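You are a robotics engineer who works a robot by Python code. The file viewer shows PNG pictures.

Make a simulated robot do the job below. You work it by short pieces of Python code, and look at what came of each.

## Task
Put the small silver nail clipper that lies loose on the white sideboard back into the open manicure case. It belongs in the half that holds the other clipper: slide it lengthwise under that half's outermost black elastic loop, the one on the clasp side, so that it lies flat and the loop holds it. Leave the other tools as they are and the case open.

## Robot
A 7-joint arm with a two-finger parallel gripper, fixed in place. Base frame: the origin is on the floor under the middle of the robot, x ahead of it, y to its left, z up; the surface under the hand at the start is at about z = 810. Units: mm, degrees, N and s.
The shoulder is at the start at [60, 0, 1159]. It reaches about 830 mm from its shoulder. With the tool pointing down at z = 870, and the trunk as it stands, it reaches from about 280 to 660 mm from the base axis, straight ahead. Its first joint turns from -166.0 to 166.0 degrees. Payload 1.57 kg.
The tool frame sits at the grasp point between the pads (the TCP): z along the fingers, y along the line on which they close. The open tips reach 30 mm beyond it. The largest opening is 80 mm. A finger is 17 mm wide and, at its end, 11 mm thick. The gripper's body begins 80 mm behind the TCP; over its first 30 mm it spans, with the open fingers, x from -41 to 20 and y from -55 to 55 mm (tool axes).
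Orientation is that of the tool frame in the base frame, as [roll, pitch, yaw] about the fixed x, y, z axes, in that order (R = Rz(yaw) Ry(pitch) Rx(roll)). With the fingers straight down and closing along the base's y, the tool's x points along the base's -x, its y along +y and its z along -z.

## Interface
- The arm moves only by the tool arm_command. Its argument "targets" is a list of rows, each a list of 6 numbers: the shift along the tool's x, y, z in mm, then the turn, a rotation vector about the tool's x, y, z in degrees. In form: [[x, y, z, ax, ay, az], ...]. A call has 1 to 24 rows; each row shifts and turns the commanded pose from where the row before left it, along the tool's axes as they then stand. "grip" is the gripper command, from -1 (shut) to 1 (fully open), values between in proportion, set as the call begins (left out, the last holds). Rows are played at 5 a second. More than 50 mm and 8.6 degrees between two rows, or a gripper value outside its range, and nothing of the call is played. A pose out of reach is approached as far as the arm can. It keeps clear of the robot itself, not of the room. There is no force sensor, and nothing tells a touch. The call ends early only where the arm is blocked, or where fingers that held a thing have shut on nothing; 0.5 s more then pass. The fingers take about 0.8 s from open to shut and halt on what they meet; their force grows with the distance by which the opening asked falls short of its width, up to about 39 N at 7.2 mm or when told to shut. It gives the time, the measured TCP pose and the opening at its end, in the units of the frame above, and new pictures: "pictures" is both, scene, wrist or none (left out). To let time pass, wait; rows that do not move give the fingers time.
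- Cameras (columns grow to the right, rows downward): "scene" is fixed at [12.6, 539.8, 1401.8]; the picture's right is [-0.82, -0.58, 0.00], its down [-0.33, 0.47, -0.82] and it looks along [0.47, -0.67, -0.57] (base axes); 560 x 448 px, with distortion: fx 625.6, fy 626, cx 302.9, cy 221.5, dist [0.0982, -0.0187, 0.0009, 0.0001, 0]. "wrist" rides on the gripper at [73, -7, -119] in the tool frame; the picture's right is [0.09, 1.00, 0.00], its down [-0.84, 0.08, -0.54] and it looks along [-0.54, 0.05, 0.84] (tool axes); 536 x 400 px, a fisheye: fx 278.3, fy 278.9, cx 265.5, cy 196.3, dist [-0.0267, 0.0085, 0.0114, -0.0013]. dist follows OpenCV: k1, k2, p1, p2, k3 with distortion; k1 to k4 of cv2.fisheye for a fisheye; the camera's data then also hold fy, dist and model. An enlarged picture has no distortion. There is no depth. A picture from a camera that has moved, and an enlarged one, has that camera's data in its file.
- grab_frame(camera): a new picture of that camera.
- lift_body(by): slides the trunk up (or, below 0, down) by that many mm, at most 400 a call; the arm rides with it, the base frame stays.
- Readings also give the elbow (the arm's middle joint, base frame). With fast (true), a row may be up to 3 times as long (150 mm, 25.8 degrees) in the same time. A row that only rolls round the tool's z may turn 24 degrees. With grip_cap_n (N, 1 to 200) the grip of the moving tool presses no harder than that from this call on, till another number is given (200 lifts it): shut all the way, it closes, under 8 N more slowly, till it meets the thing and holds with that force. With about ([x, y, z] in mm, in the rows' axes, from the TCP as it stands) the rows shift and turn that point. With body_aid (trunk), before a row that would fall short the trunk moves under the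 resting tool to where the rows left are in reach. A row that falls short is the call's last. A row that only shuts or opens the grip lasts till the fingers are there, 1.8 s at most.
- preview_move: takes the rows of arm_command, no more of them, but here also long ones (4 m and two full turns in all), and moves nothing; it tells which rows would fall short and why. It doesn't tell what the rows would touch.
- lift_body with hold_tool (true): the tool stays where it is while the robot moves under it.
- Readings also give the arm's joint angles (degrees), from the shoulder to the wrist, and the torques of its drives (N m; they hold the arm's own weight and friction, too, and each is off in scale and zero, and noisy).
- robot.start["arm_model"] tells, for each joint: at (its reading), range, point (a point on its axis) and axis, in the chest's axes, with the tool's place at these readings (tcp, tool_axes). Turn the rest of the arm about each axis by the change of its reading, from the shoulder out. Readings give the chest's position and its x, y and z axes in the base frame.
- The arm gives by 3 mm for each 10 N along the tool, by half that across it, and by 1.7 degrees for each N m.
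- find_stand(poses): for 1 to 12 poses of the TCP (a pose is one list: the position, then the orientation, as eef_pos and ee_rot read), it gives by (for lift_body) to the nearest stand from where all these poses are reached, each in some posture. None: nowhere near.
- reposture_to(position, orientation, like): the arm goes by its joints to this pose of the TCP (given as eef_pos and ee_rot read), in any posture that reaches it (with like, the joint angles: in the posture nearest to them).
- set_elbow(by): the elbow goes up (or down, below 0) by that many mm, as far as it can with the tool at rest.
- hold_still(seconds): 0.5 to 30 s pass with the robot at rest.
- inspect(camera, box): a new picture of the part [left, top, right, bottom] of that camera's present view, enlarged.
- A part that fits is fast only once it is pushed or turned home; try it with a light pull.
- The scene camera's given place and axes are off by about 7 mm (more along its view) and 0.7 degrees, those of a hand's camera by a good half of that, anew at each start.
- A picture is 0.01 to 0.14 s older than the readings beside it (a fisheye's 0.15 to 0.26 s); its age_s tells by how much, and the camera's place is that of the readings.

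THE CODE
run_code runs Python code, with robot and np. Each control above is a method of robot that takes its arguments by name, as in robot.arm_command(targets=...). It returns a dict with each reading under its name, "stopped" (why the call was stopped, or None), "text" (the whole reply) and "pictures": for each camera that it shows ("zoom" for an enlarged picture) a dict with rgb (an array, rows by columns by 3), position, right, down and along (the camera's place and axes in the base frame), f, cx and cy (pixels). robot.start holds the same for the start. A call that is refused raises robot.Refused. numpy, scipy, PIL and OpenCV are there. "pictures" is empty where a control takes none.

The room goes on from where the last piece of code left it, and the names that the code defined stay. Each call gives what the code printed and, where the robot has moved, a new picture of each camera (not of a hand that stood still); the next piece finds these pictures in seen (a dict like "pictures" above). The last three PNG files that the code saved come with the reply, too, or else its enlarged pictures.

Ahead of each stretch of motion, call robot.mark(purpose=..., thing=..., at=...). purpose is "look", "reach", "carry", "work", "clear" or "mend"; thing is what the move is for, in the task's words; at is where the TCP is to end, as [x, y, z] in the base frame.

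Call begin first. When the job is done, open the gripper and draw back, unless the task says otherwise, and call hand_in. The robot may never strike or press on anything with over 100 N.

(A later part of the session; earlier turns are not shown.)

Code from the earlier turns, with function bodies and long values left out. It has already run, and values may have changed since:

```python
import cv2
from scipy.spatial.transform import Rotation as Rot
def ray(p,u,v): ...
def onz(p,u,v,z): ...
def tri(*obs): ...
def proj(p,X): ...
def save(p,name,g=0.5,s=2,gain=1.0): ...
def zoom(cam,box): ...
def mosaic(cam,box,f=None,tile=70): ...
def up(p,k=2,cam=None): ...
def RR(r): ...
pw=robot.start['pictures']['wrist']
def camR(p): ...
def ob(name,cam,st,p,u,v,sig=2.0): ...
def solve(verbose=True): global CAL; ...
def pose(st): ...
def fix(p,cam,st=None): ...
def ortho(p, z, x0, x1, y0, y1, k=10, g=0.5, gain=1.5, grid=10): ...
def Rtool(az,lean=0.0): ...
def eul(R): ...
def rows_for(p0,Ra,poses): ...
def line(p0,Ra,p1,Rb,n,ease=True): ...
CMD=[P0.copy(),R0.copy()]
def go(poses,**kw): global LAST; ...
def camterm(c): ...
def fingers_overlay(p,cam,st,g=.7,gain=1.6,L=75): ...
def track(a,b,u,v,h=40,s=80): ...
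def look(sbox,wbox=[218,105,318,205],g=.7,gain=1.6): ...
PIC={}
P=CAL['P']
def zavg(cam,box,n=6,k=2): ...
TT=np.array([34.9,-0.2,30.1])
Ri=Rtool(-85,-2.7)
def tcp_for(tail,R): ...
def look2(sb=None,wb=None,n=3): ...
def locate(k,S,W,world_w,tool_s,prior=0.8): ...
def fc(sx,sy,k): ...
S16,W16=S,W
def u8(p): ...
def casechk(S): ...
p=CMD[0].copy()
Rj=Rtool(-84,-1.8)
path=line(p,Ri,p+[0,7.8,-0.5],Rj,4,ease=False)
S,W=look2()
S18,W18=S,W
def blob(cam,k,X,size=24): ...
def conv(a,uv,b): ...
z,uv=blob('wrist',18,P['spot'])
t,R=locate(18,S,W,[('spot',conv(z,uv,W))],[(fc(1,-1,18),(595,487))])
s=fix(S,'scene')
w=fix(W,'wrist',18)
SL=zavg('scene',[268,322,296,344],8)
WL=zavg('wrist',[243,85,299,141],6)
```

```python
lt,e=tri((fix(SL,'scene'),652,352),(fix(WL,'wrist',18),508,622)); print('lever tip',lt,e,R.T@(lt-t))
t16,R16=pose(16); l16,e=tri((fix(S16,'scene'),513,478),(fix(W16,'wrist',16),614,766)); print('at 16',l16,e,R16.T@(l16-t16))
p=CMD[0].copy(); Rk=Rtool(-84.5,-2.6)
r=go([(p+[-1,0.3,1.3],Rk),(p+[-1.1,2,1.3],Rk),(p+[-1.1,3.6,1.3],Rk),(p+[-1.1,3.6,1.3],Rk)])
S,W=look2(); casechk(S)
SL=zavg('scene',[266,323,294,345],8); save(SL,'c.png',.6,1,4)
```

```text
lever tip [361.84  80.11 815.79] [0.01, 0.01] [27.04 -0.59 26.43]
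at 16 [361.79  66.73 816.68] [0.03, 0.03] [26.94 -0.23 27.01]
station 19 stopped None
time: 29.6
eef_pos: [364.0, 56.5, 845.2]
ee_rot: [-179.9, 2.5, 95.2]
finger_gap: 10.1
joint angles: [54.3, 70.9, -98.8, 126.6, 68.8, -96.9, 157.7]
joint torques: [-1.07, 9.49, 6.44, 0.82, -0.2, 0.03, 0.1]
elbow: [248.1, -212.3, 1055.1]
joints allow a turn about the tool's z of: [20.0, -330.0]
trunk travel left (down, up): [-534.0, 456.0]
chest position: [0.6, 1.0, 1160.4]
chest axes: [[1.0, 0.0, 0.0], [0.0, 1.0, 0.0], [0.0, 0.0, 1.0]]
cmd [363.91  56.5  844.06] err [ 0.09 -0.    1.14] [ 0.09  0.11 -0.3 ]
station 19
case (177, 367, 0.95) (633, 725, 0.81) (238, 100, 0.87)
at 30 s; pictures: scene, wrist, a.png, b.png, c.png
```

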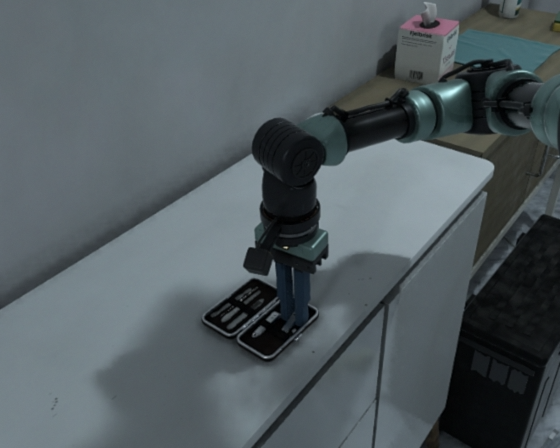

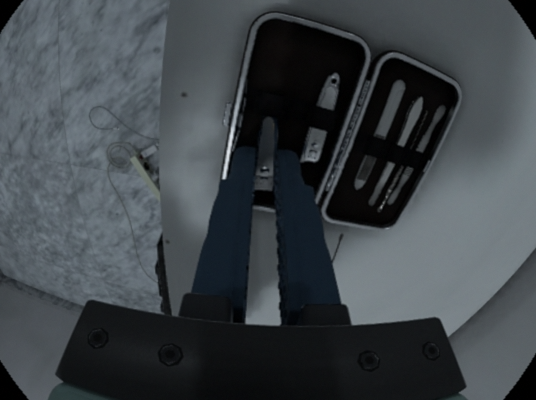

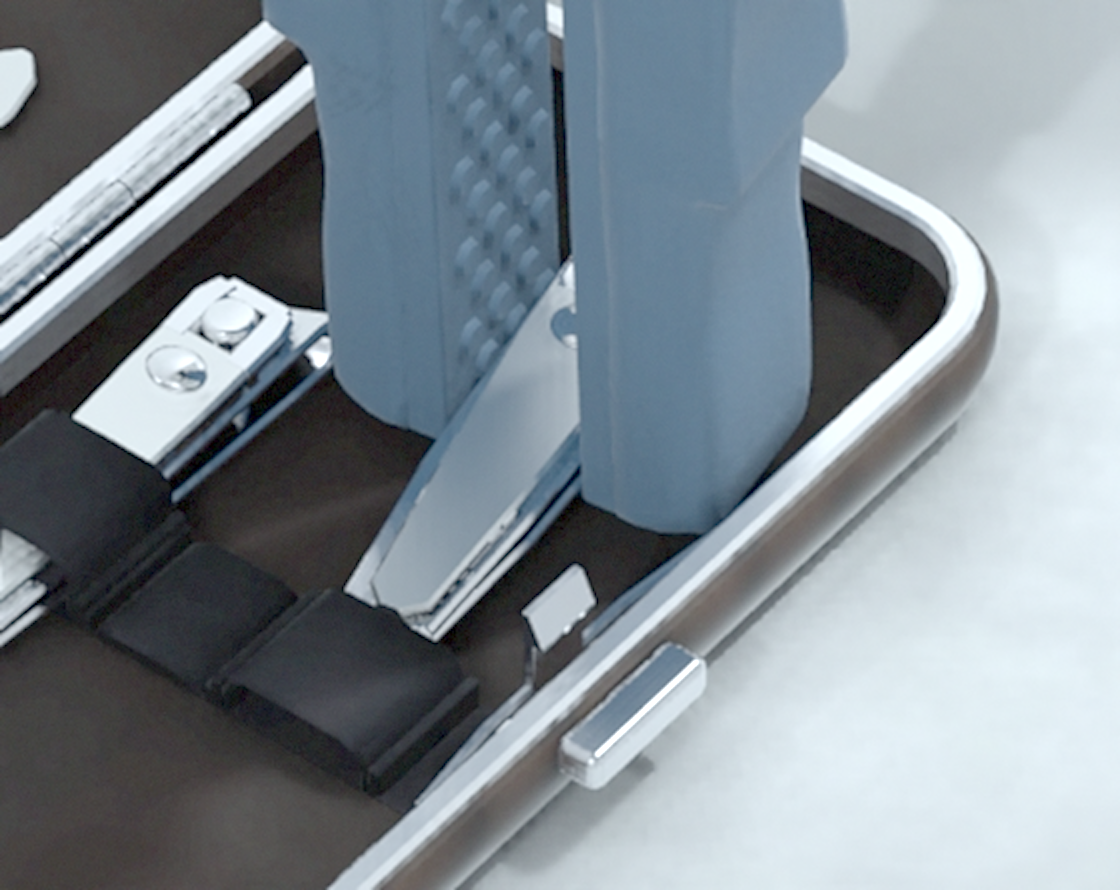

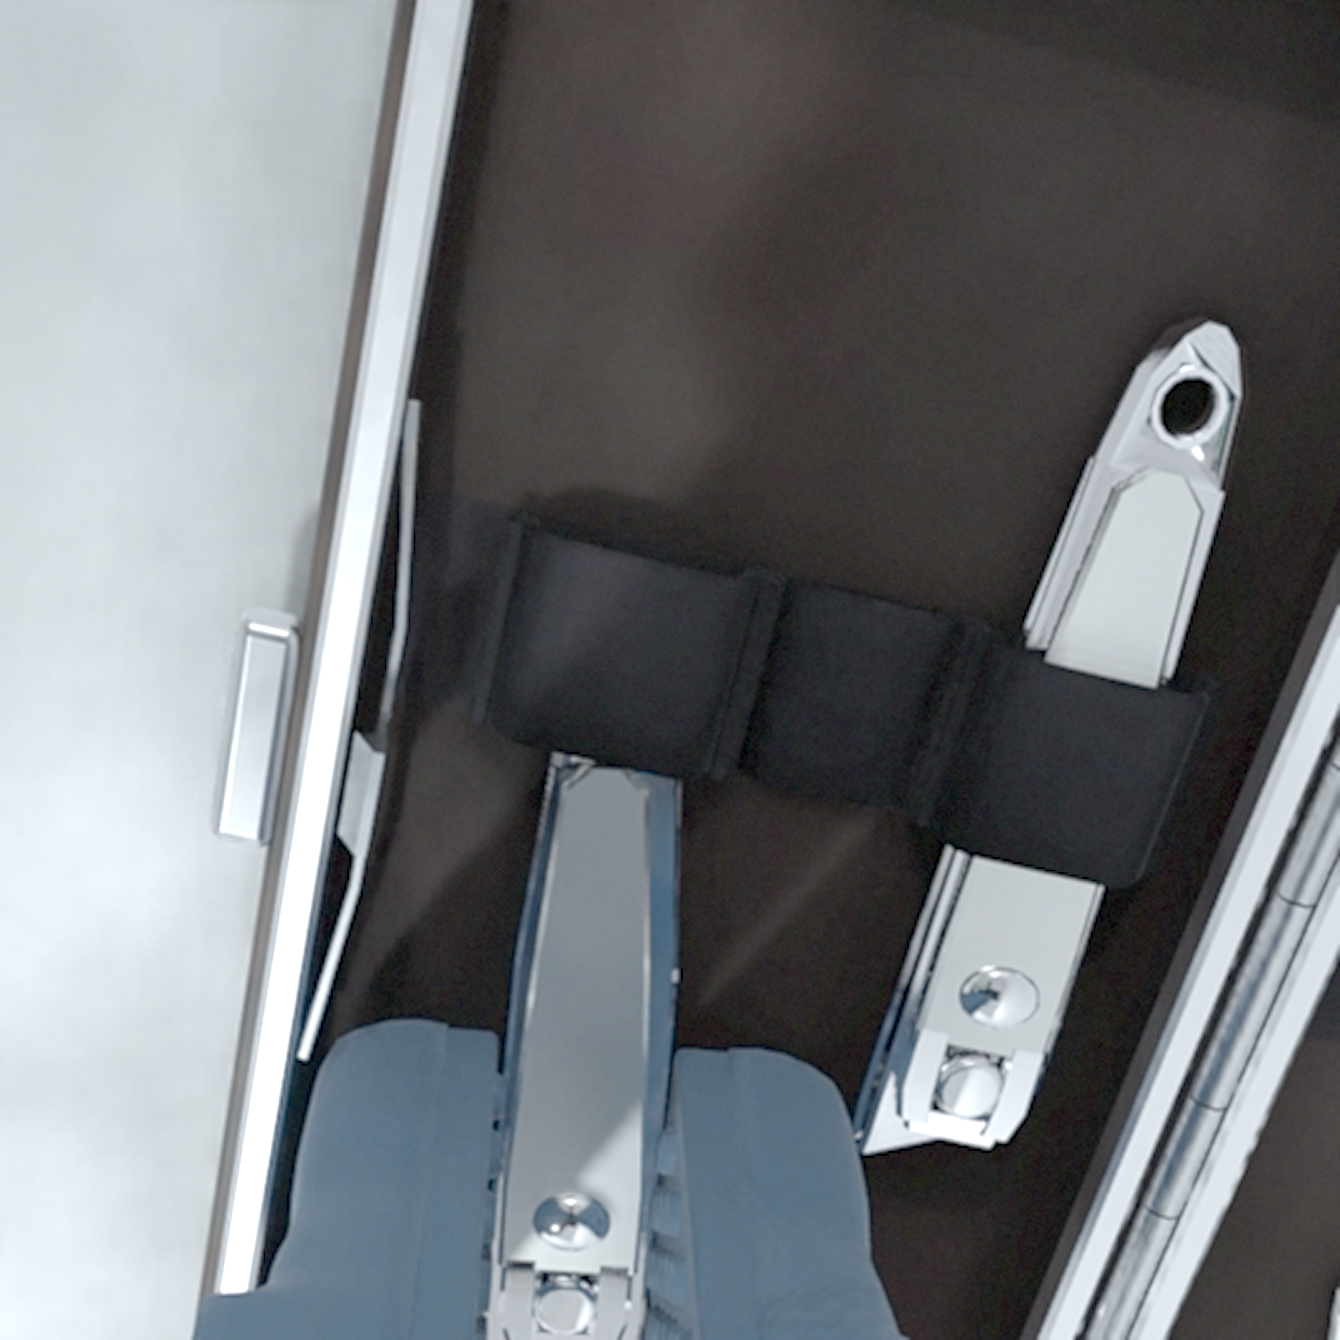

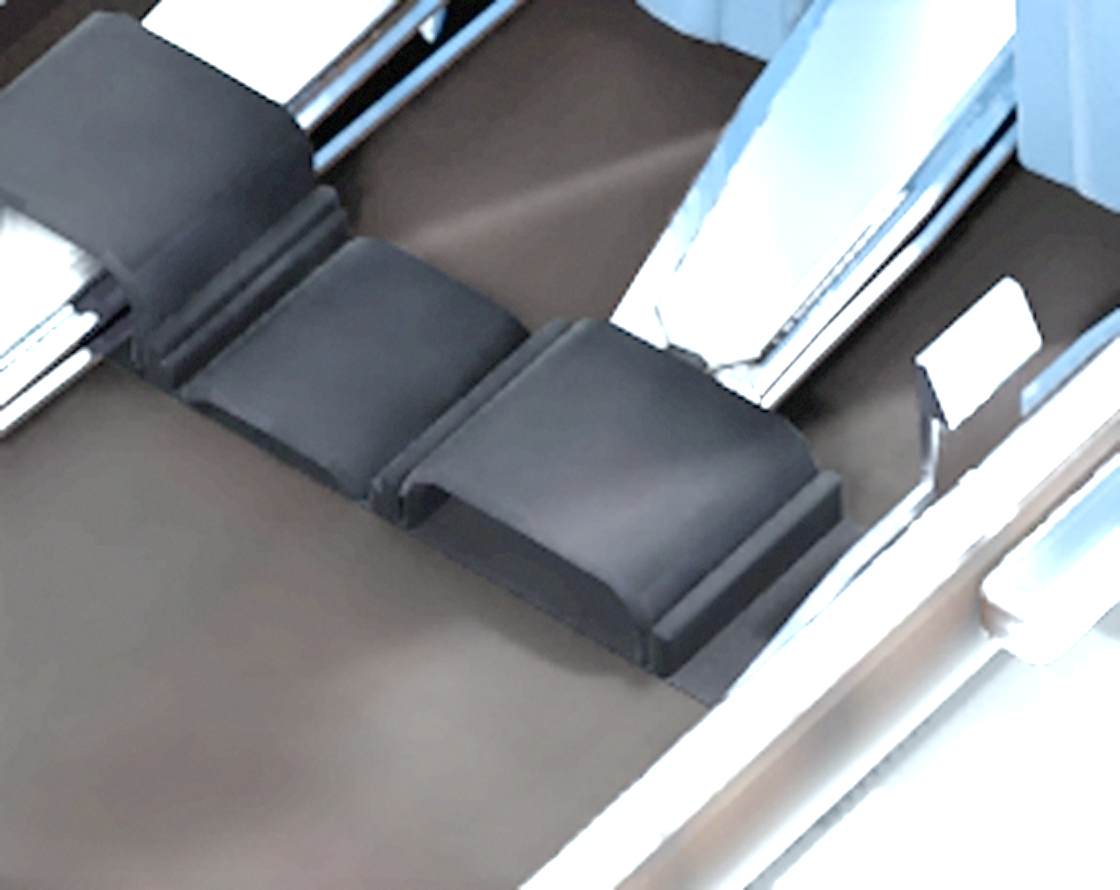

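```python
S19,W19=S,W
z,uv=blob('wrist',19,P['spot'])
t,R=locate(19,S,W,[('spot',conv(z,uv,W))],[(fc(1,-1,19),(583,501))])
s=fix(S,'scene'); w=fix(W,'wrist',19)
b,e=tri((s,177,368),(w,1000,997)); print(t,t-CMD[0],'bdim',b,e)
for k,Wk,pts in ((17,PIC[17][1],[('bcor',898,1079,817.5),('post mid',731,692,814.6),('post out',477,652,814.6),('spr',319,1012,818.1)]),(18,W18,[('bcor',866,1149,817.5),('post mid',712,769,814.6),('post out',467,717,814.6),('spr',296,1063,818.1)]),(19,W,[('bcor',866,1154,817.5),('post mid',714,779,814.6),('post out',479,724,814.6),('spr',303,1060,818.1)])):
    tk,Rk_=pose(k)
    for n,u,v,zz in pts:
        X=onz(fix(Wk,'wrist',k),u,v,zz); print(k,n,X,Rk_.T@(X-tk))
WL=zavg('wrist',[243,85,299,141],6); save(WL,'b.png',.7,1,3)
WL2=zavg('wrist',[275,130,325,180],3); save(WL2,'c.png',.6,1,1.8)
SL2=zavg('scene',[270,305,298,327],3); save(SL2,'a.png',.6,1,1.8)
```

```text
res [-1.8   2.41  2.19 -1.52  0.07  0.57 -0.83  0.12  0.41  1.06]
[364.06  56.95 844.54] [0.14 0.45 0.48] bdim [387.75  73.58 818.89] [0.11, 0.11]
17 bcor [382.04  56.09 817.5 ] [ 9.1  19.8  25.51]
17 post mid [366.73  77.52 814.6 ] [31.8   6.25 27.48]
17 post out [351.62  77.26 814.6 ] [32.75 -8.83 27.47]
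17 spr [345.08  54.6  818.1 ] [ 10.56 -17.17  24.91]
18 bcor [383.16  59.19 817.5 ] [ 4.05 18.54 25.48]
18 post mid [368.1  80.8 814.6] [27.14  5.7  27.61]
18 post out [353.12  81.09 814.6 ] [28.92 -9.17 27.56]
18 spr [346.    58.49 818.1 ] [  7.04 -18.51  24.78]
19 bcor [382.6   60.53 817.5 ] [ 3.02 18.85 26.89]
19 post mid [367.67  82.31 814.6 ] [26.2   6.   28.81]
19 post out [353.09  83.01 814.6 ] [28.23 -8.46 28.76]
19 spr [345.36  60.74 818.1 ] [  6.64 -18.21  26.22]
at 30 s; pictures: b.png, c.png, a.png
```

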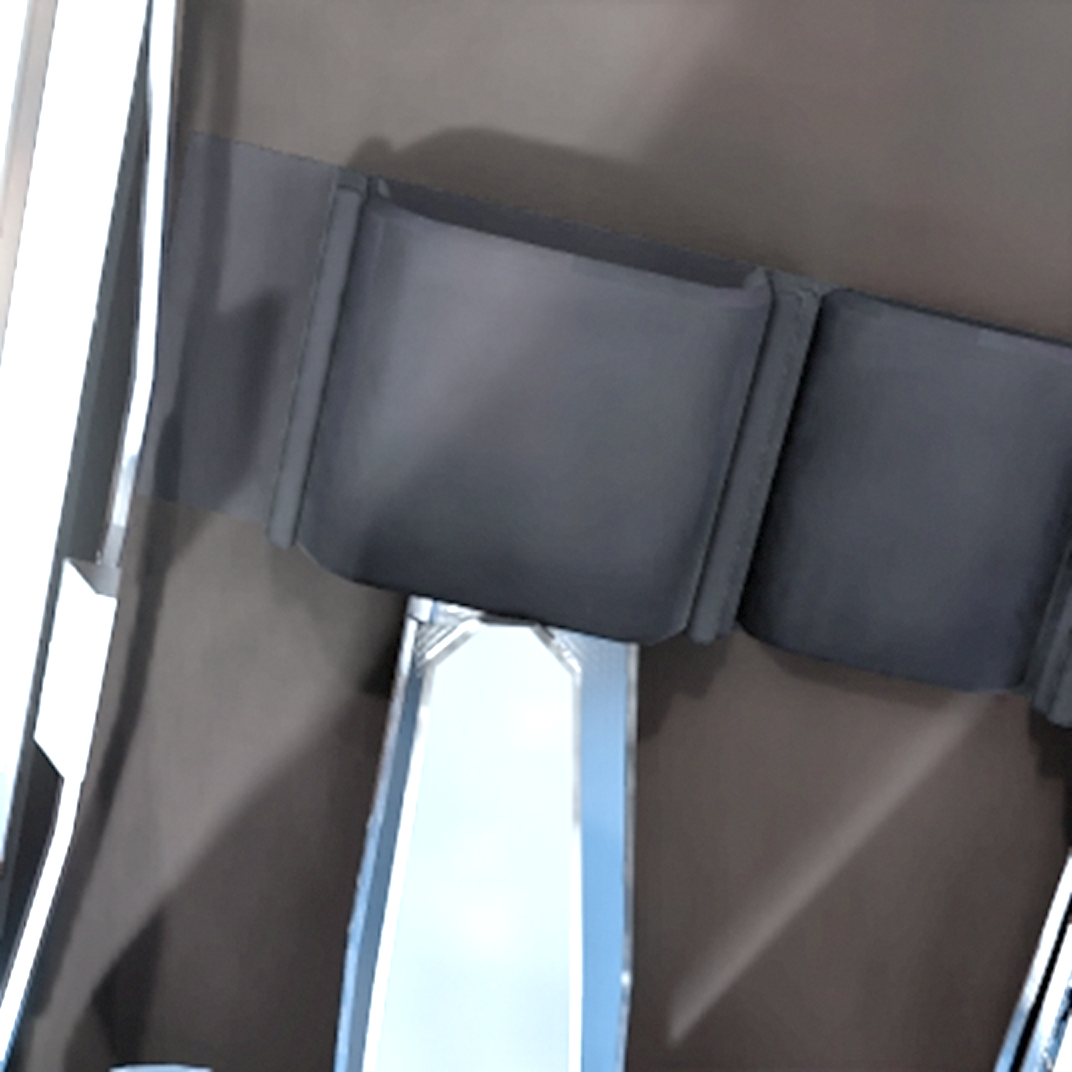

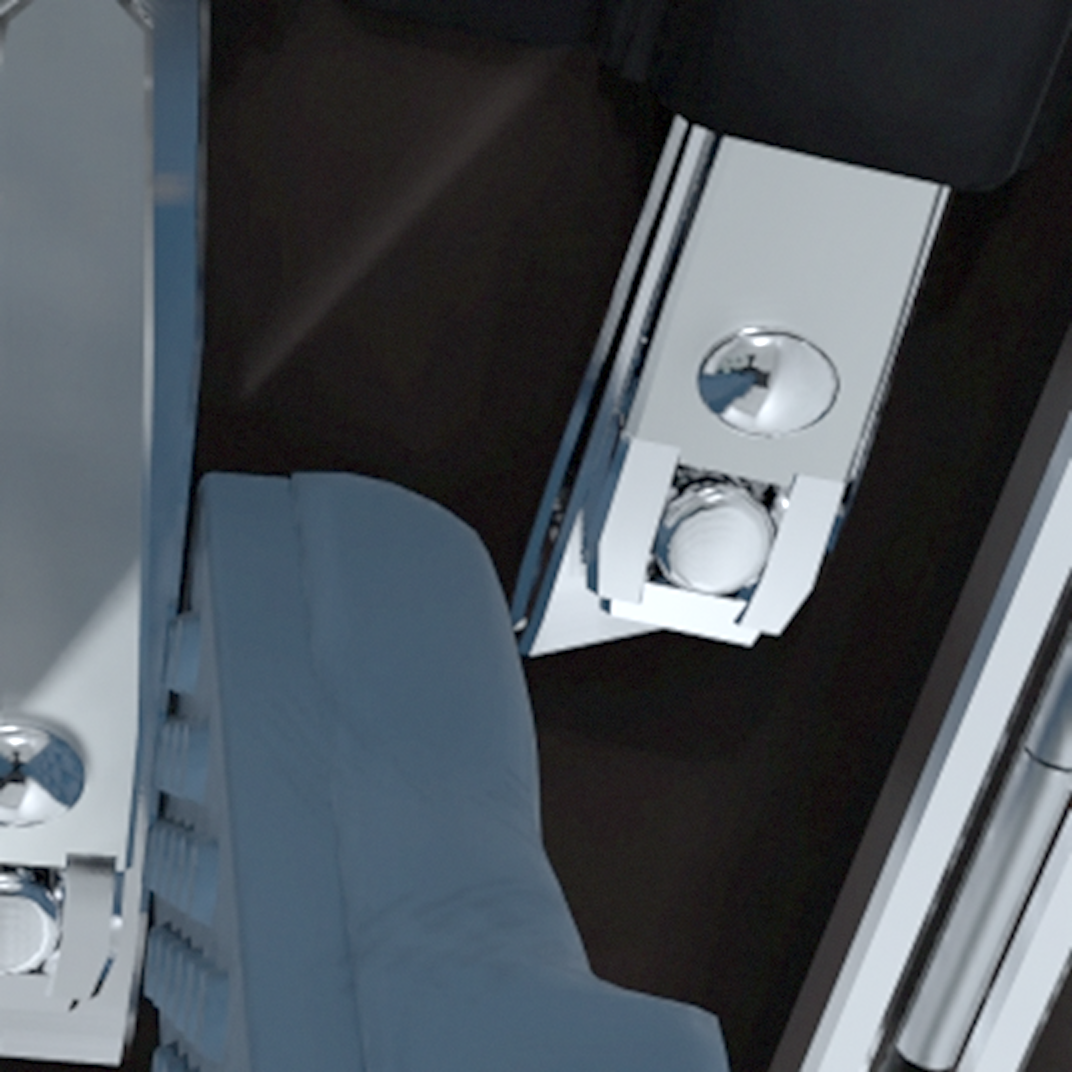

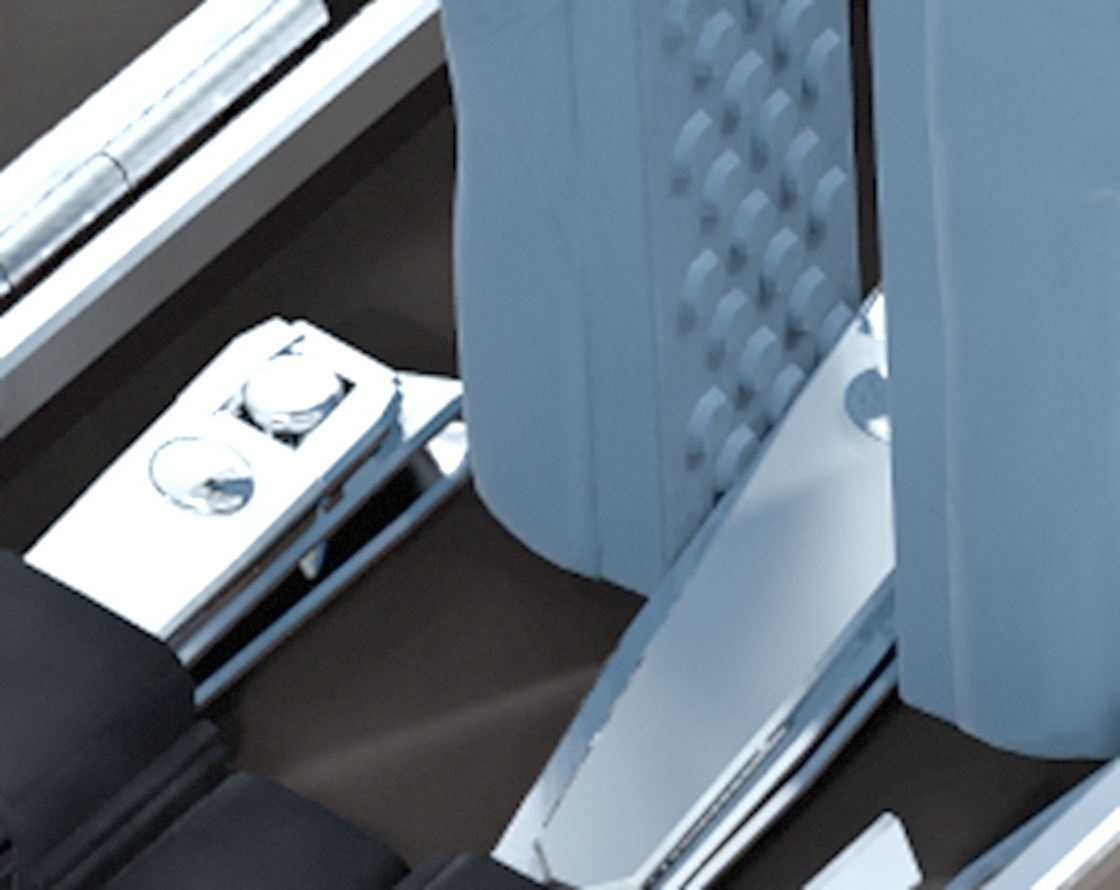

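```python
S17=PIC[17][0]
def crop(S,dx=0,dy=0): return S['rgb'][500+dy:760+dy,240+dx:560+dx]
a=np.concatenate([np.concatenate([crop(S16),crop(S17)],1),np.concatenate([crop(S18,-33,33),crop(S19,-57,52)],1)],0); save(a,'a.png',.6,2,5)
dd=np.clip(128+12*(cv2.GaussianBlur(crop(S17),(0,0),1.2)-cv2.GaussianBlur(crop(S16),(0,0),1.2)),0,255); save(dd,'b.png',1,2,1)
SO=zavg('scene',[250,312,282,338],8); save(SO,'c.png',.55,1,3)
```

```text
at 30 s; pictures: a.png, b.png, c.png
```

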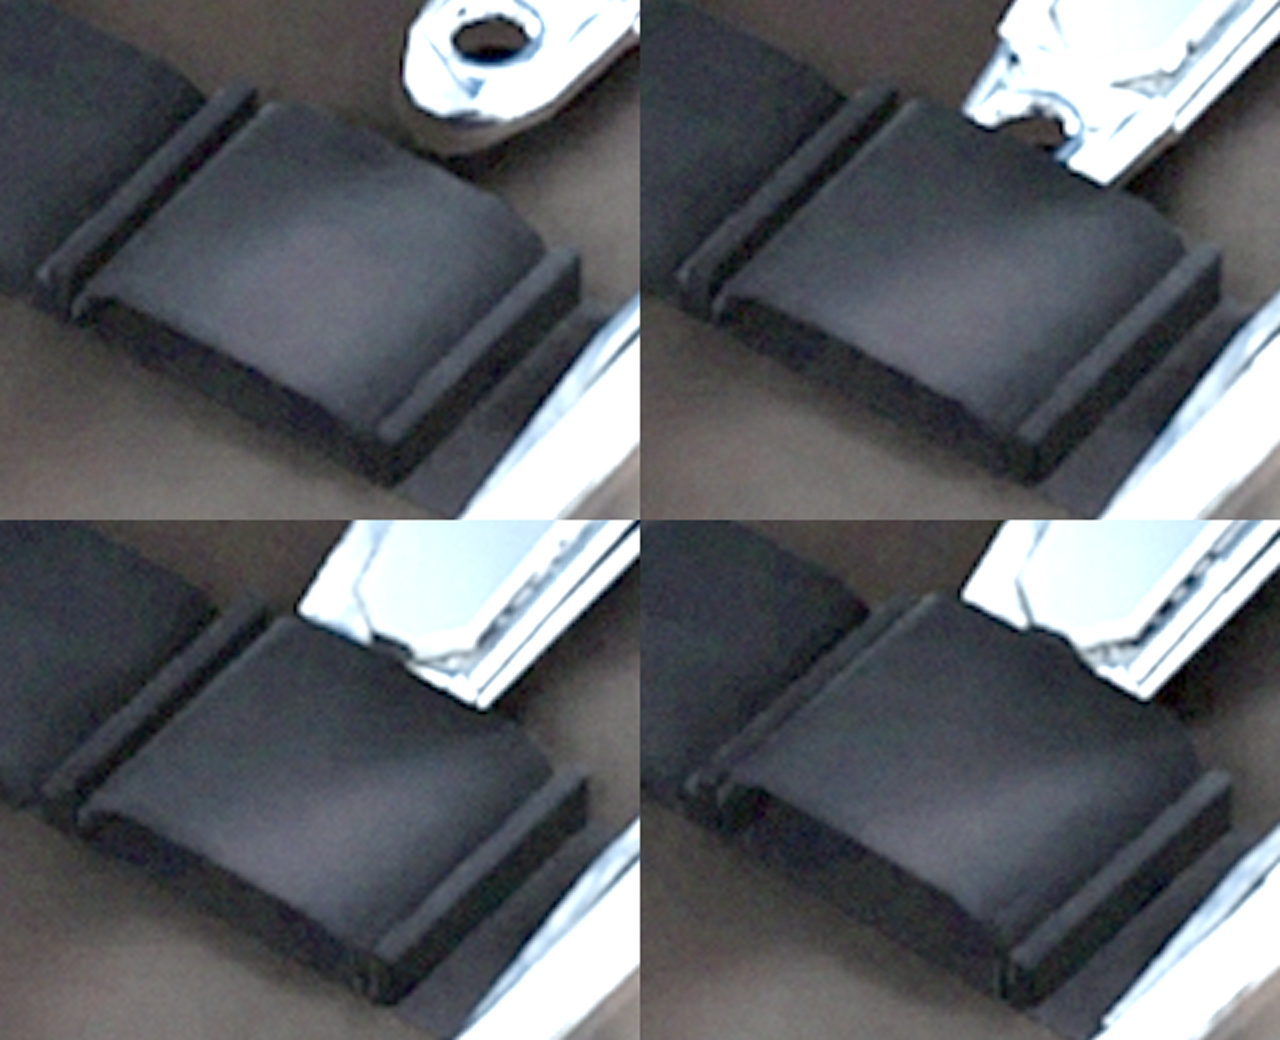

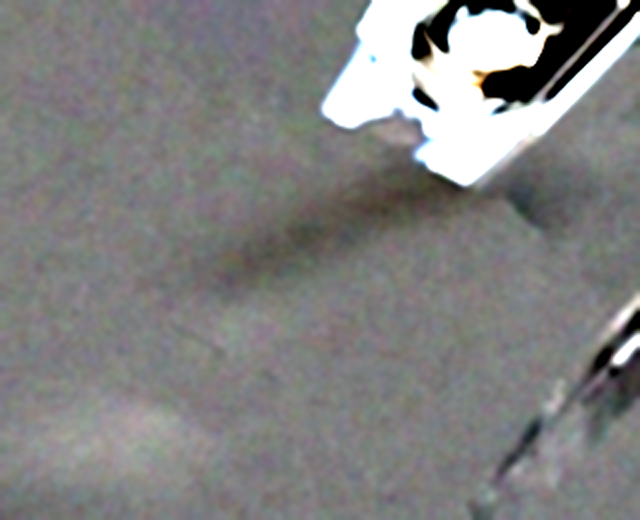

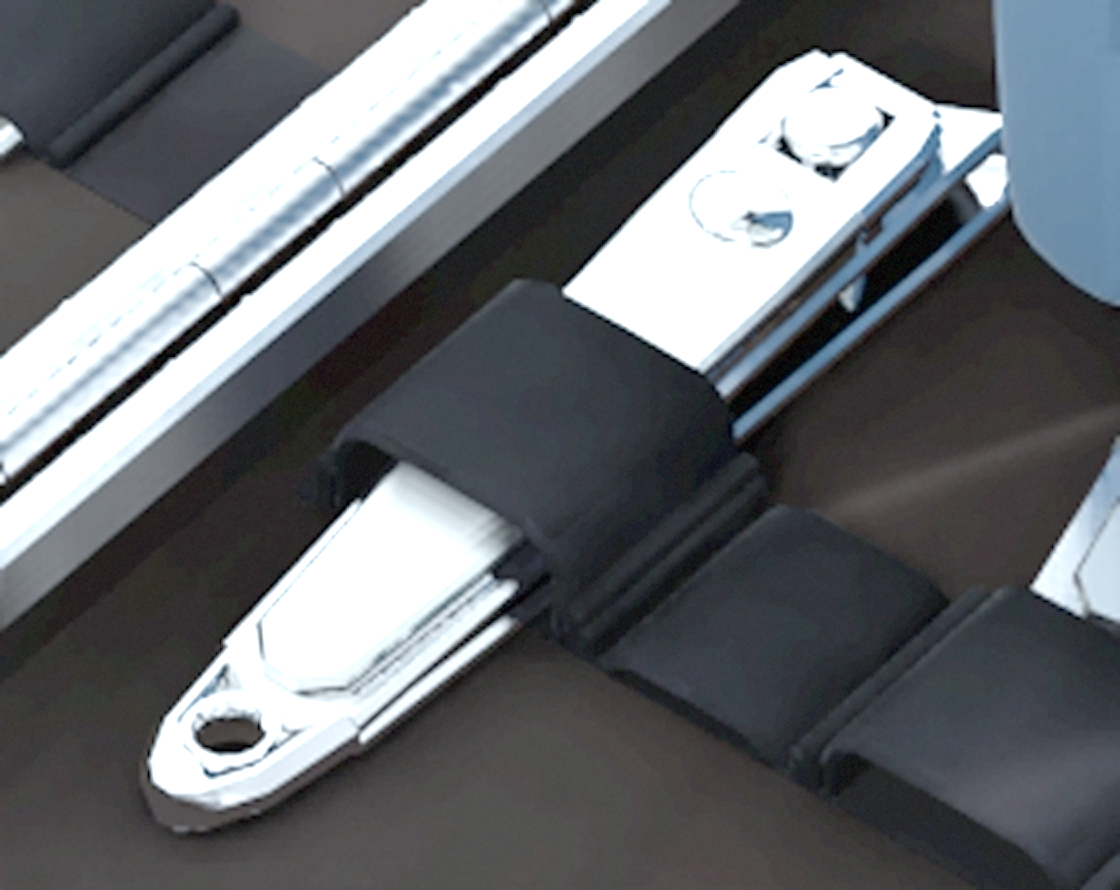

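```python
p=CMD[0].copy(); Rm=Rtool(-84.8,-1.8)
r=go([(p+[0,-0.4,-1.0],Rm)])
robot.mark(purpose='clear',thing='small silver nail clipper',at=[364,56,860])
r=go([(CMD[0],Rm)],grip=13.6/40-1)
p=CMD[0].copy()
r=go([(p+[0,0,5],Rm),(p+[0,0,16],Rm)])
def Rroll(az,roll): return Rot.from_euler('z',az,degrees=True).as_matrix()@Rot.from_euler('x',-roll,degrees=True).as_matrix()@np.diag([-1.,1,-1])
S,W=look2(); casechk(S)
```

```text
station 20 stopped None
time: 30.1
eef_pos: [363.5, 56.9, 844.1]
ee_rot: [180.0, 2.0, 95.1]
finger_gap: 10.1
joint angles: [55.0, 70.7, -98.9, 126.8, 68.5, -96.3, 157.3]
joint torques: [-0.9, 9.17, 6.49, 1.16, -0.18, 0.06, -0.01]
elbow: [245.5, -212.2, 1056.5]
joints allow a turn about the tool's z of: [20.0, -330.0]
trunk travel left (down, up): [-534.0, 456.0]
chest position: [0.6, 0.9, 1160.4]
chest axes: [[1.0, 0.0, 0.0], [0.0, 1.0, 0.0001], [0.0, -0.0001, 1.0]]
cmd [363.91  56.1  843.06] err [-0.41  0.8   1.04] [-0.2  -0.02 -0.1 ]
station 21 stopped None
time: 30.7
eef_pos: [363.5, 57.0, 844.1]
ee_rot: [179.9, 1.8, 95.2]
finger_gap: 13.3
joint angles: [55.0, 70.7, -98.9, 126.8, 68.5, -96.3, 157.2]
joint torques: [-0.86, 10.0, 6.3, 0.88, -0.12, 0.05, 0.05]
elbow: [245.0, -216.5, 1055.0]
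joints allow a turn about the tool's z of: [20.0, -330.0]
trunk travel left (down, up): [-534.0, 456.0]
chest position: [0.6, 1.0, 1160.4]
chest axes: [[1.0, 0.0, 0.0], [0.0, 1.0, 0.0], [0.0, 0.0, 1.0]]
cmd [363.91  56.1  843.06] err [-0.41  0.9   1.04] [ 0.01 -0.1   0.  ]
station 22 stopped None
time: 31.6
eef_pos: [362.3, 56.0, 860.3]
ee_rot: [180.0, 1.8, 95.2]
finger_gap: 13.3
joint angles: [54.7, 72.4, -96.6, 127.9, 71.4, -97.3, 158.1]
joint torques: [-0.38, 9.45, 6.02, 0.79, -0.27, 0.03, 0.05]
elbow: [249.1, -213.9, 1065.8]
joints allow a turn about the tool's z of: [20.0, -330.0]
trunk travel left (down, up): [-534.0, 456.0]
chest position: [-0.3, -0.9, 1158.2]
chest axes: [[1.0, 0.0, 0.0], [0.0, 1.0, 0.0], [0.0, 0.0, 1.0]]
cmd [363.91  56.1  859.06] err [-1.61 -0.1   1.24] [ 0. -0.  0.]
station 22
case (176, 368, 0.94) (631, 726, 0.8) (238, 100, 0.87)
at 32 s; pictures: scene, wrist, a.png, b.png
```

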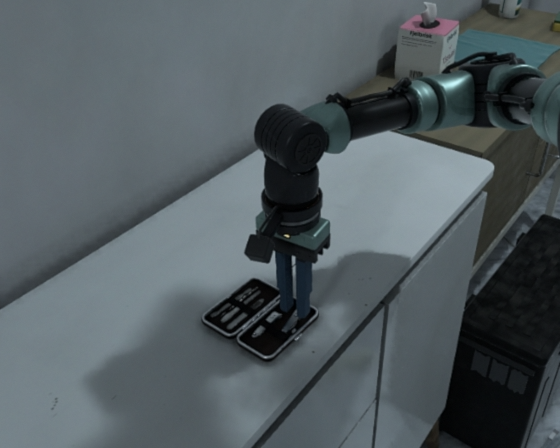

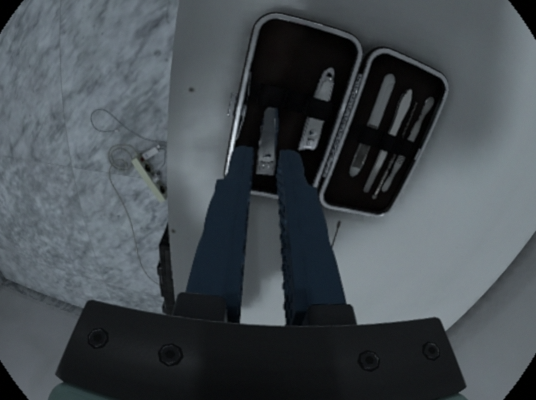

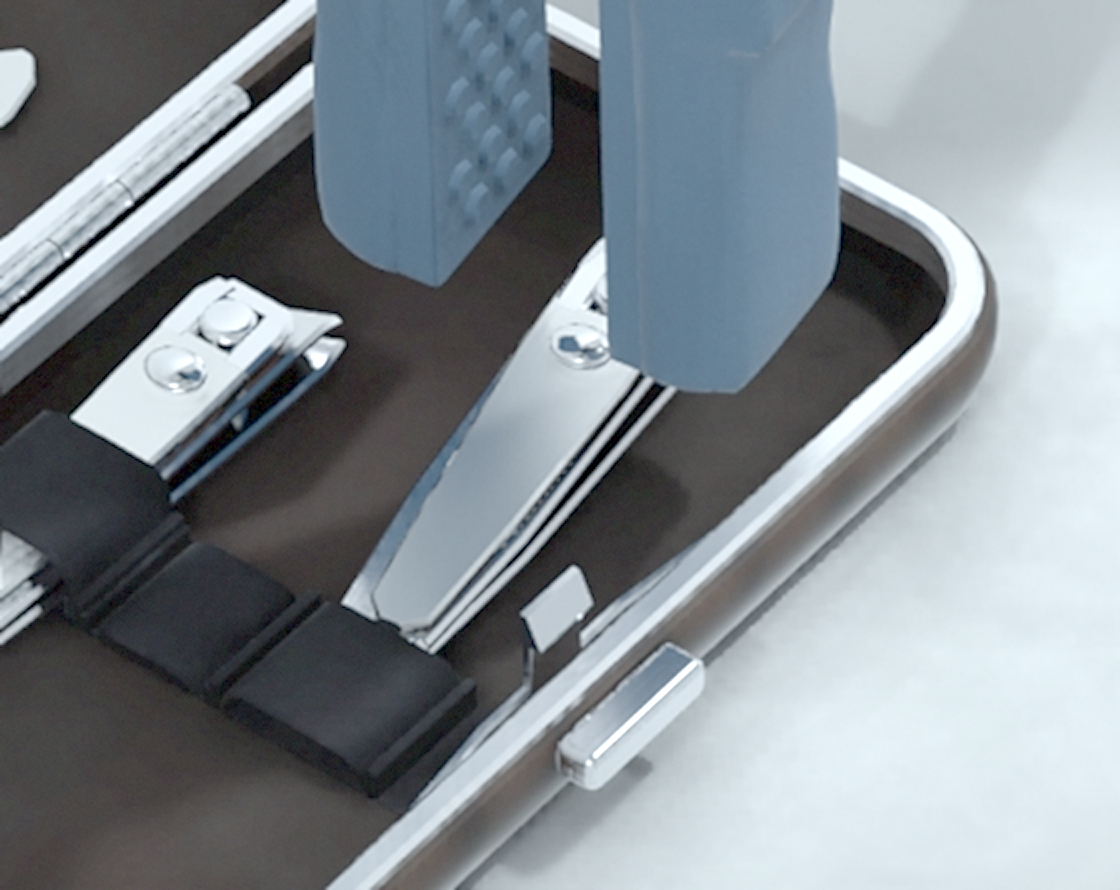

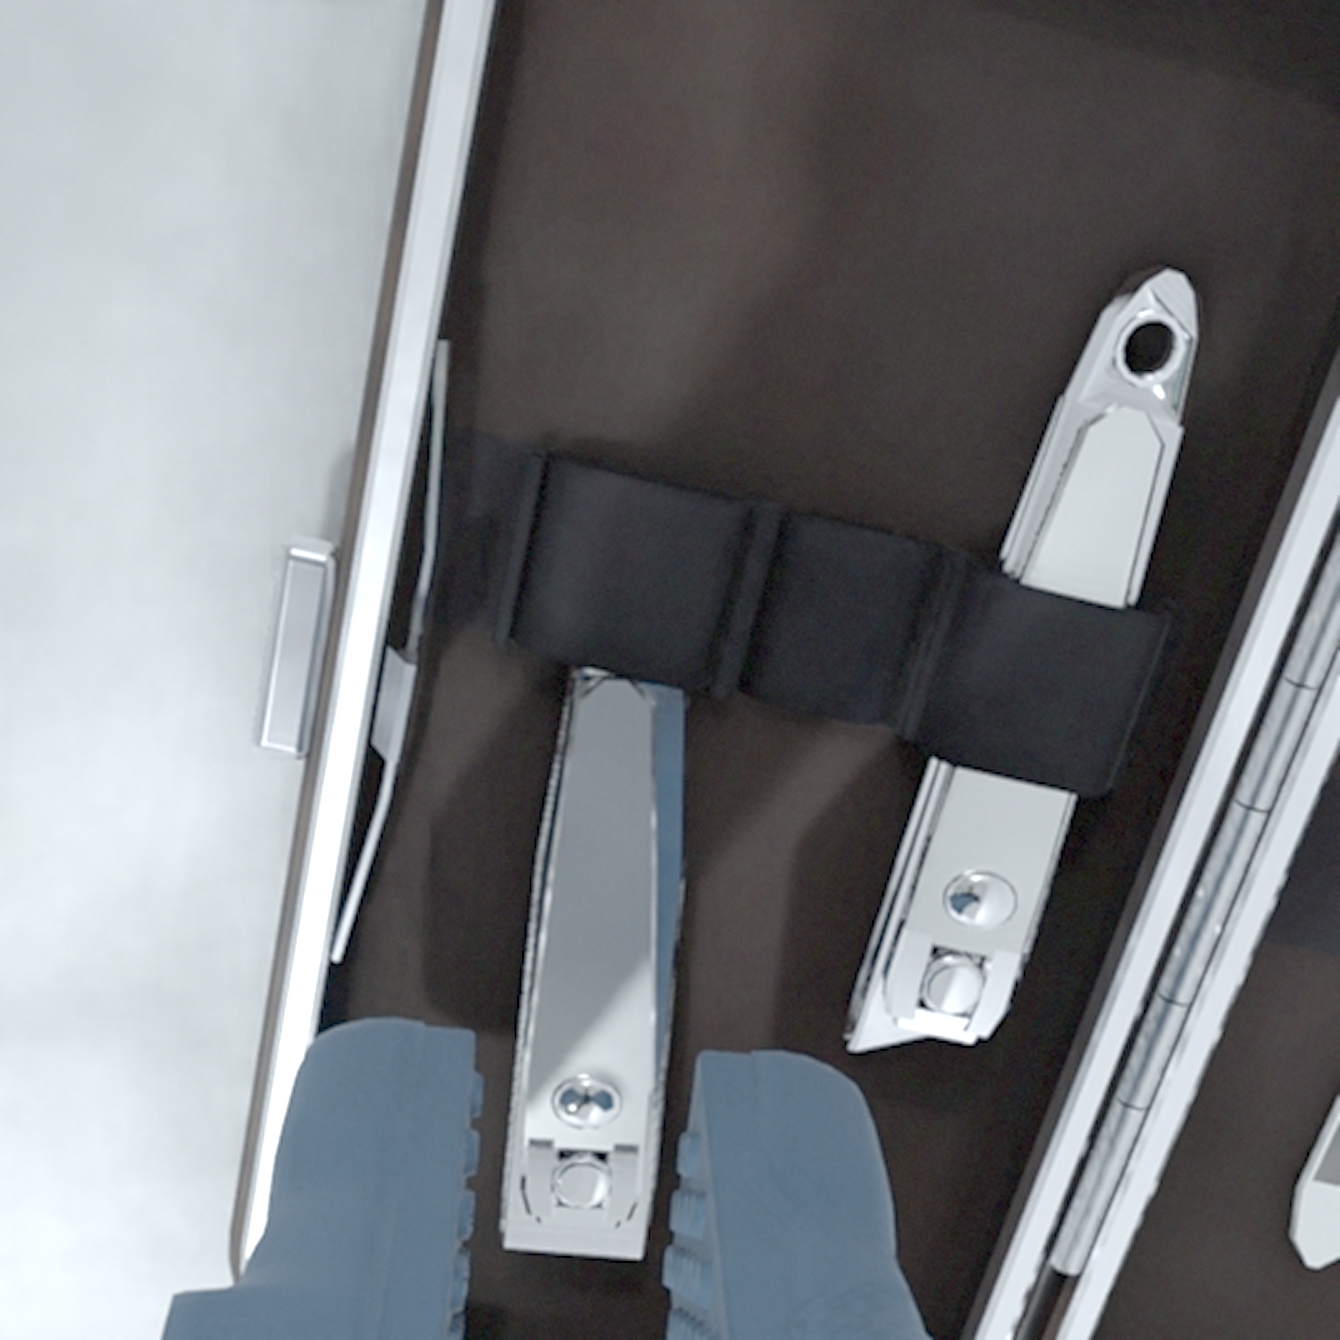

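```python
S22,W22=S,W
z,uv=blob('wrist',22,P['spot'])
t,R=locate(22,S,W,[('spot',conv(z,uv,W))],[(fc(1,-1,22),(609,358)),(fc(1,1,22),(439,288)),(fc(-1,1,22),(553,150))])
w=fix(W,'wrist',22); s=fix(S,'scene'); print(t,t-CMD[0],'dim',tri((s,581,345),(w,587,1102)),tri((s,176,368),(w,980,898)))
print('head',onz(w,504,1249,817),onz(w,643,1260,817))
RT=Rroll(1.5,2.0)
def tcp_rear(pad,R,gap): return np.array(pad)-R@np.array([0,-gap/2,30])
p=tcp_rear([365.5,39.9,824.0],RT,80)-np.array([0,0.7,0.5]); print(p)
path=line(CMD[0],CMD[1],p+[0,0,5],RT,12,ease=False)+[(p,RT),(p,RT)]
robot.mark(purpose='reach',thing='head of the small clipper and the lining of the case',at=[364,80,845])
r=go(path,grip=1)
SB2=[250,295,330,359]; WB2=[160,60,370,270]
S,W=look2(SB2,WB2)
```

```text
res [ 0.96 -0.9   1.57  0.29 -0.88 -0.47 -1.36  0.52  1.26  0.76 -0.5   0.05
 -0.33 -0.74]
[363.3   56.61 859.9 ] [-0.61  0.51  0.84] dim (array([364.43,  54.17, 819.03]), [0.12, 0.12]) (array([387.77,  73.93, 819.12]), [0.04, 0.04])
head [360.6  39.8 817. ] [371.15  40.77 817.  ]
[364.43  80.21 852.09]
station 23 stopped None
time: 34.6
eef_pos: [364.5, 82.3, 854.3]
ee_rot: [-177.8, -0.2, -178.5]
finger_gap: 80.2
joint angles: [47.6, 80.3, -101.1, 125.6, 75.4, -89.0, 77.7]
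joint torques: [-0.53, 9.86, 6.39, 0.34, -0.2, 0.04, 0.08]
elbow: [281.6, -200.7, 1099.9]
joints allow a turn about the tool's z of: [100.0, -250.0]
trunk travel left (down, up): [-534.0, 456.0]
chest position: [-0.3, -0.9, 1158.7]
chest axes: [[1.0, 0.0, 0.0], [0.0, 1.0, 0.0], [0.0, 0.0, 1.0]]
cmd [364.43  80.21 852.09] err [0.07 2.09 2.21] [-0.21  0.19  0.  ]
station 23
at 35 s; pictures: scene, wrist, a.png, b.png
```

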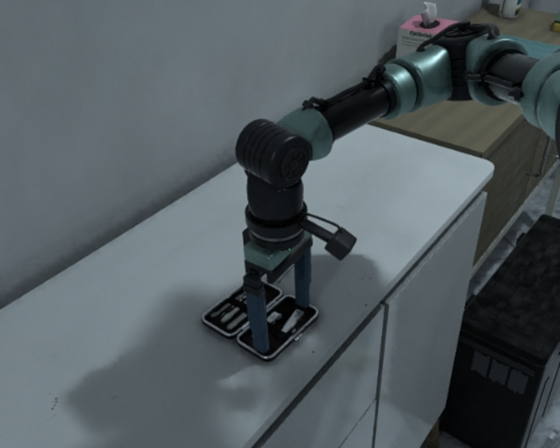

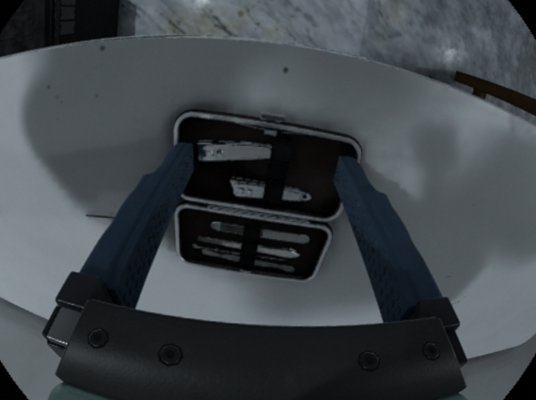

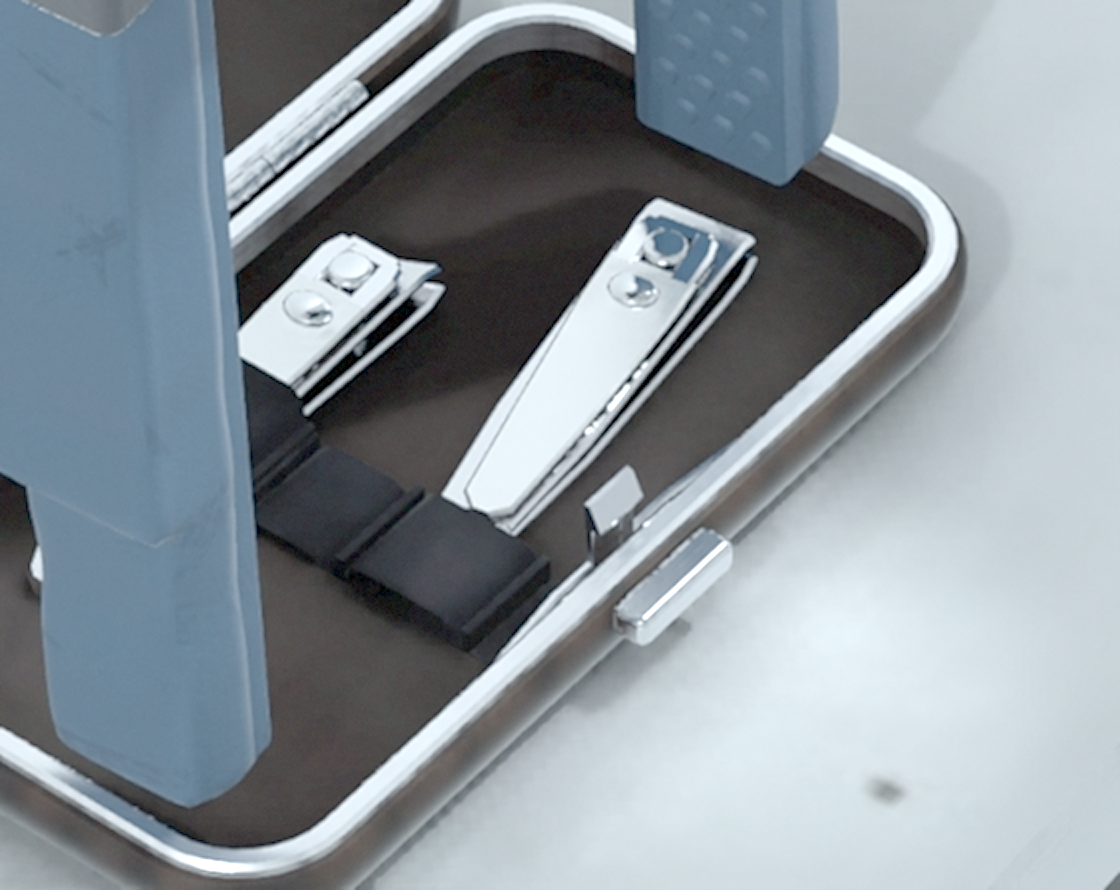

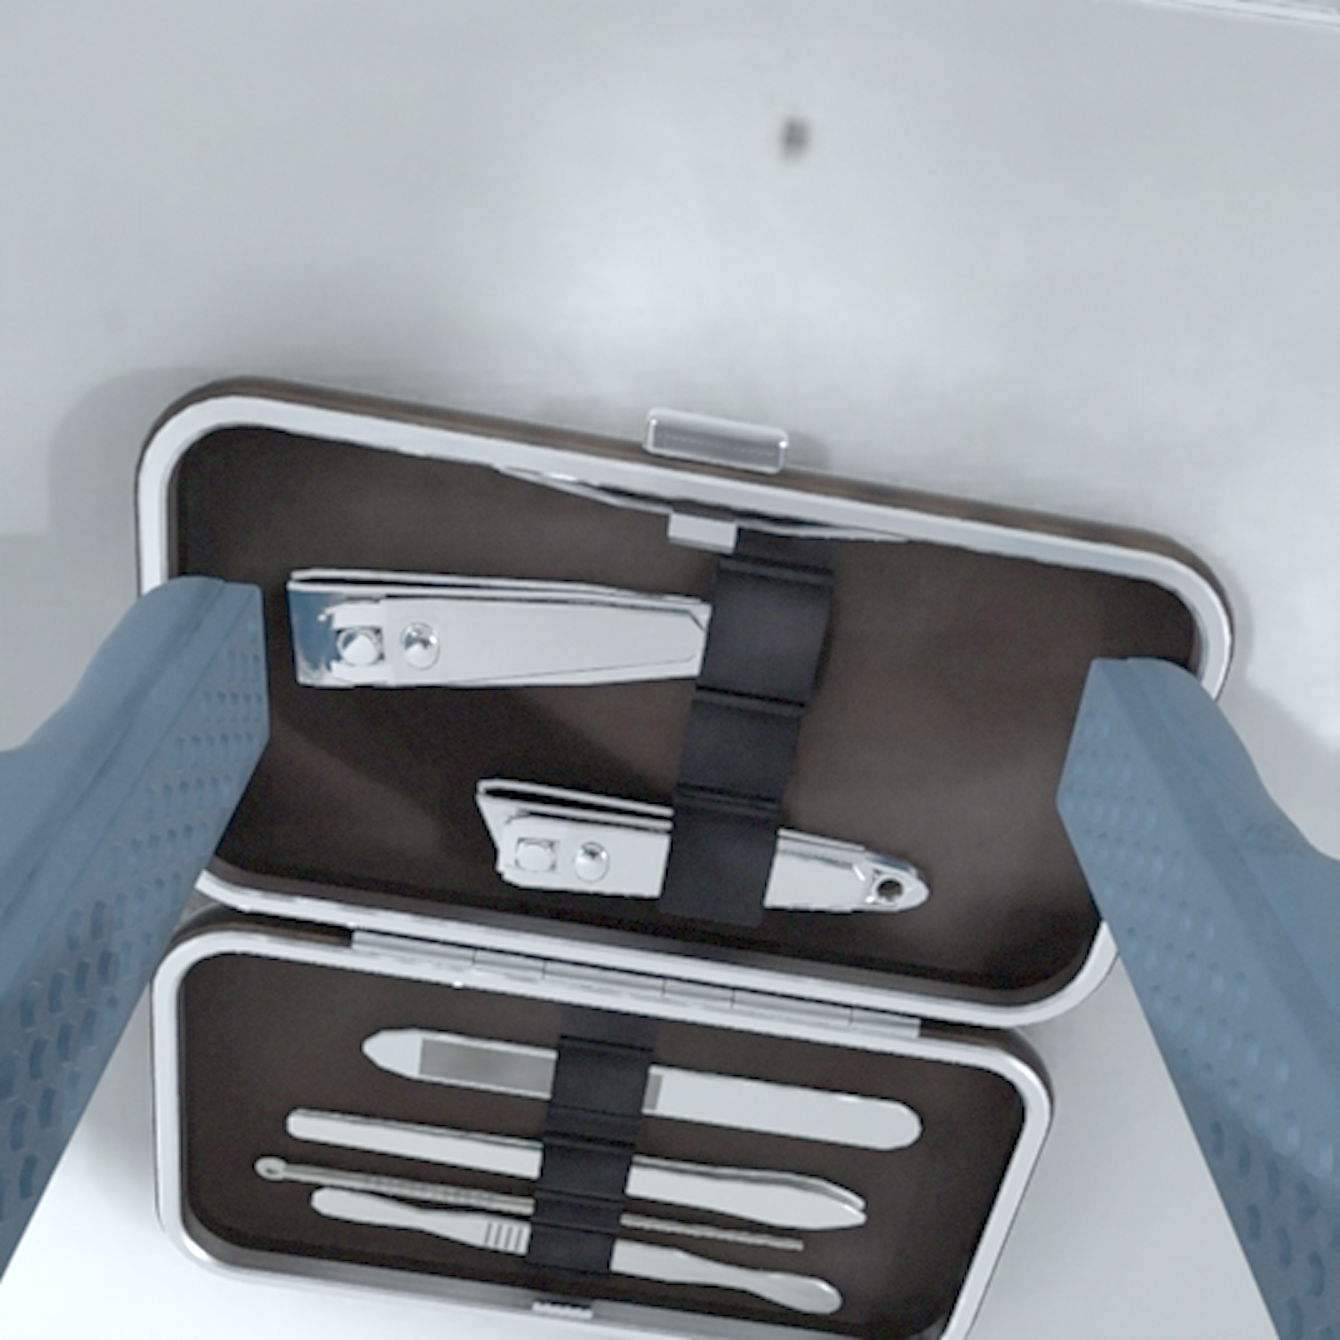

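```python
S23,W23=S,W
t,R=locate(23,S,W,[('spot',(795,137)),([387.8,73.9,819.3],(592,860)),([364.43,54.17,819.2],(419,645))],[(fc(1,-1,23),(780,187)),(fc(-1,-1,23),(637,119)),(fc(1,1,23),(272,741))])
w=fix(W,'wrist',23); s=fix(S,'scene'); print(t,t-CMD[0])
T=lambda X:R.T@(X-t)
for n,u,v,zz in [('head up near',286,587,816.7),('head up far',297,684,816.7),('head low near',290,573,814),('wall',167,500,819.2),('wall',167,580,819.2),('far wall',1199,640,819.2),('far wall',1095,920,819.2),('loop in',715,603,815),('loop post out',718,563,814.6),('loop post mid',694,694,814.6)]:
    X=onz(w,u,v,zz); print(n,X,T(X))
print('wall scene',onz(s,850,167,819.2),onz(s,625,56,819.2),'head',tri((s,755,237),(w,286,588)))
WL=zavg('wrist',[255,132,300,177],6); save(WL,'c.png',.6,1,2.2)
WL=zavg('wrist',[165,125,215,175],3); save(WL,'b.png',.6,1,2.2)
```

```text
res [ 0.05 -0.87 -0.74  0.71 -0.46  0.12  1.24 -1.57  0.77 -0.41 -1.33  1.25
  0.31 -0.45 -1.3   0.59  0.01  0.51]
[364.75  81.94 853.26] [0.33 1.73 1.18]
head up near [360.95  40.17 816.7 ] [  4.8  -40.25  38.12]
head up far [371.74  41.12 816.7 ] [ -6.01 -39.6   38.06]
head low near [360.52  39.91 814.  ] [  5.23 -40.4   40.83]
wall [352.39  29.39 819.2 ] [ 13.65 -50.88  36.05]
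wall [360.72  28.87 819.2 ] [  5.34 -51.62  36.04]
far wall [353.34 131.95 819.2 ] [ 9.95 51.54 32.18]
far wall [387.45 130.61 819.2 ] [-24.12  49.28  32.15]
loop in [357.55  83.8  815.  ] [ 7.01  3.49 38.18]
loop post out [353.41  83.55 814.6 ] [11.16  3.37 38.6 ]
loop post mid [368.2   82.94 814.6 ] [-3.61  2.36 38.59]
wall scene [357.18  28.99 819.2 ] [383.82  28.73 819.2 ] head (array([360.63,  40.21, 817.05]), [0.26, 0.26])
at 35 s; pictures: c.png, b.png
```

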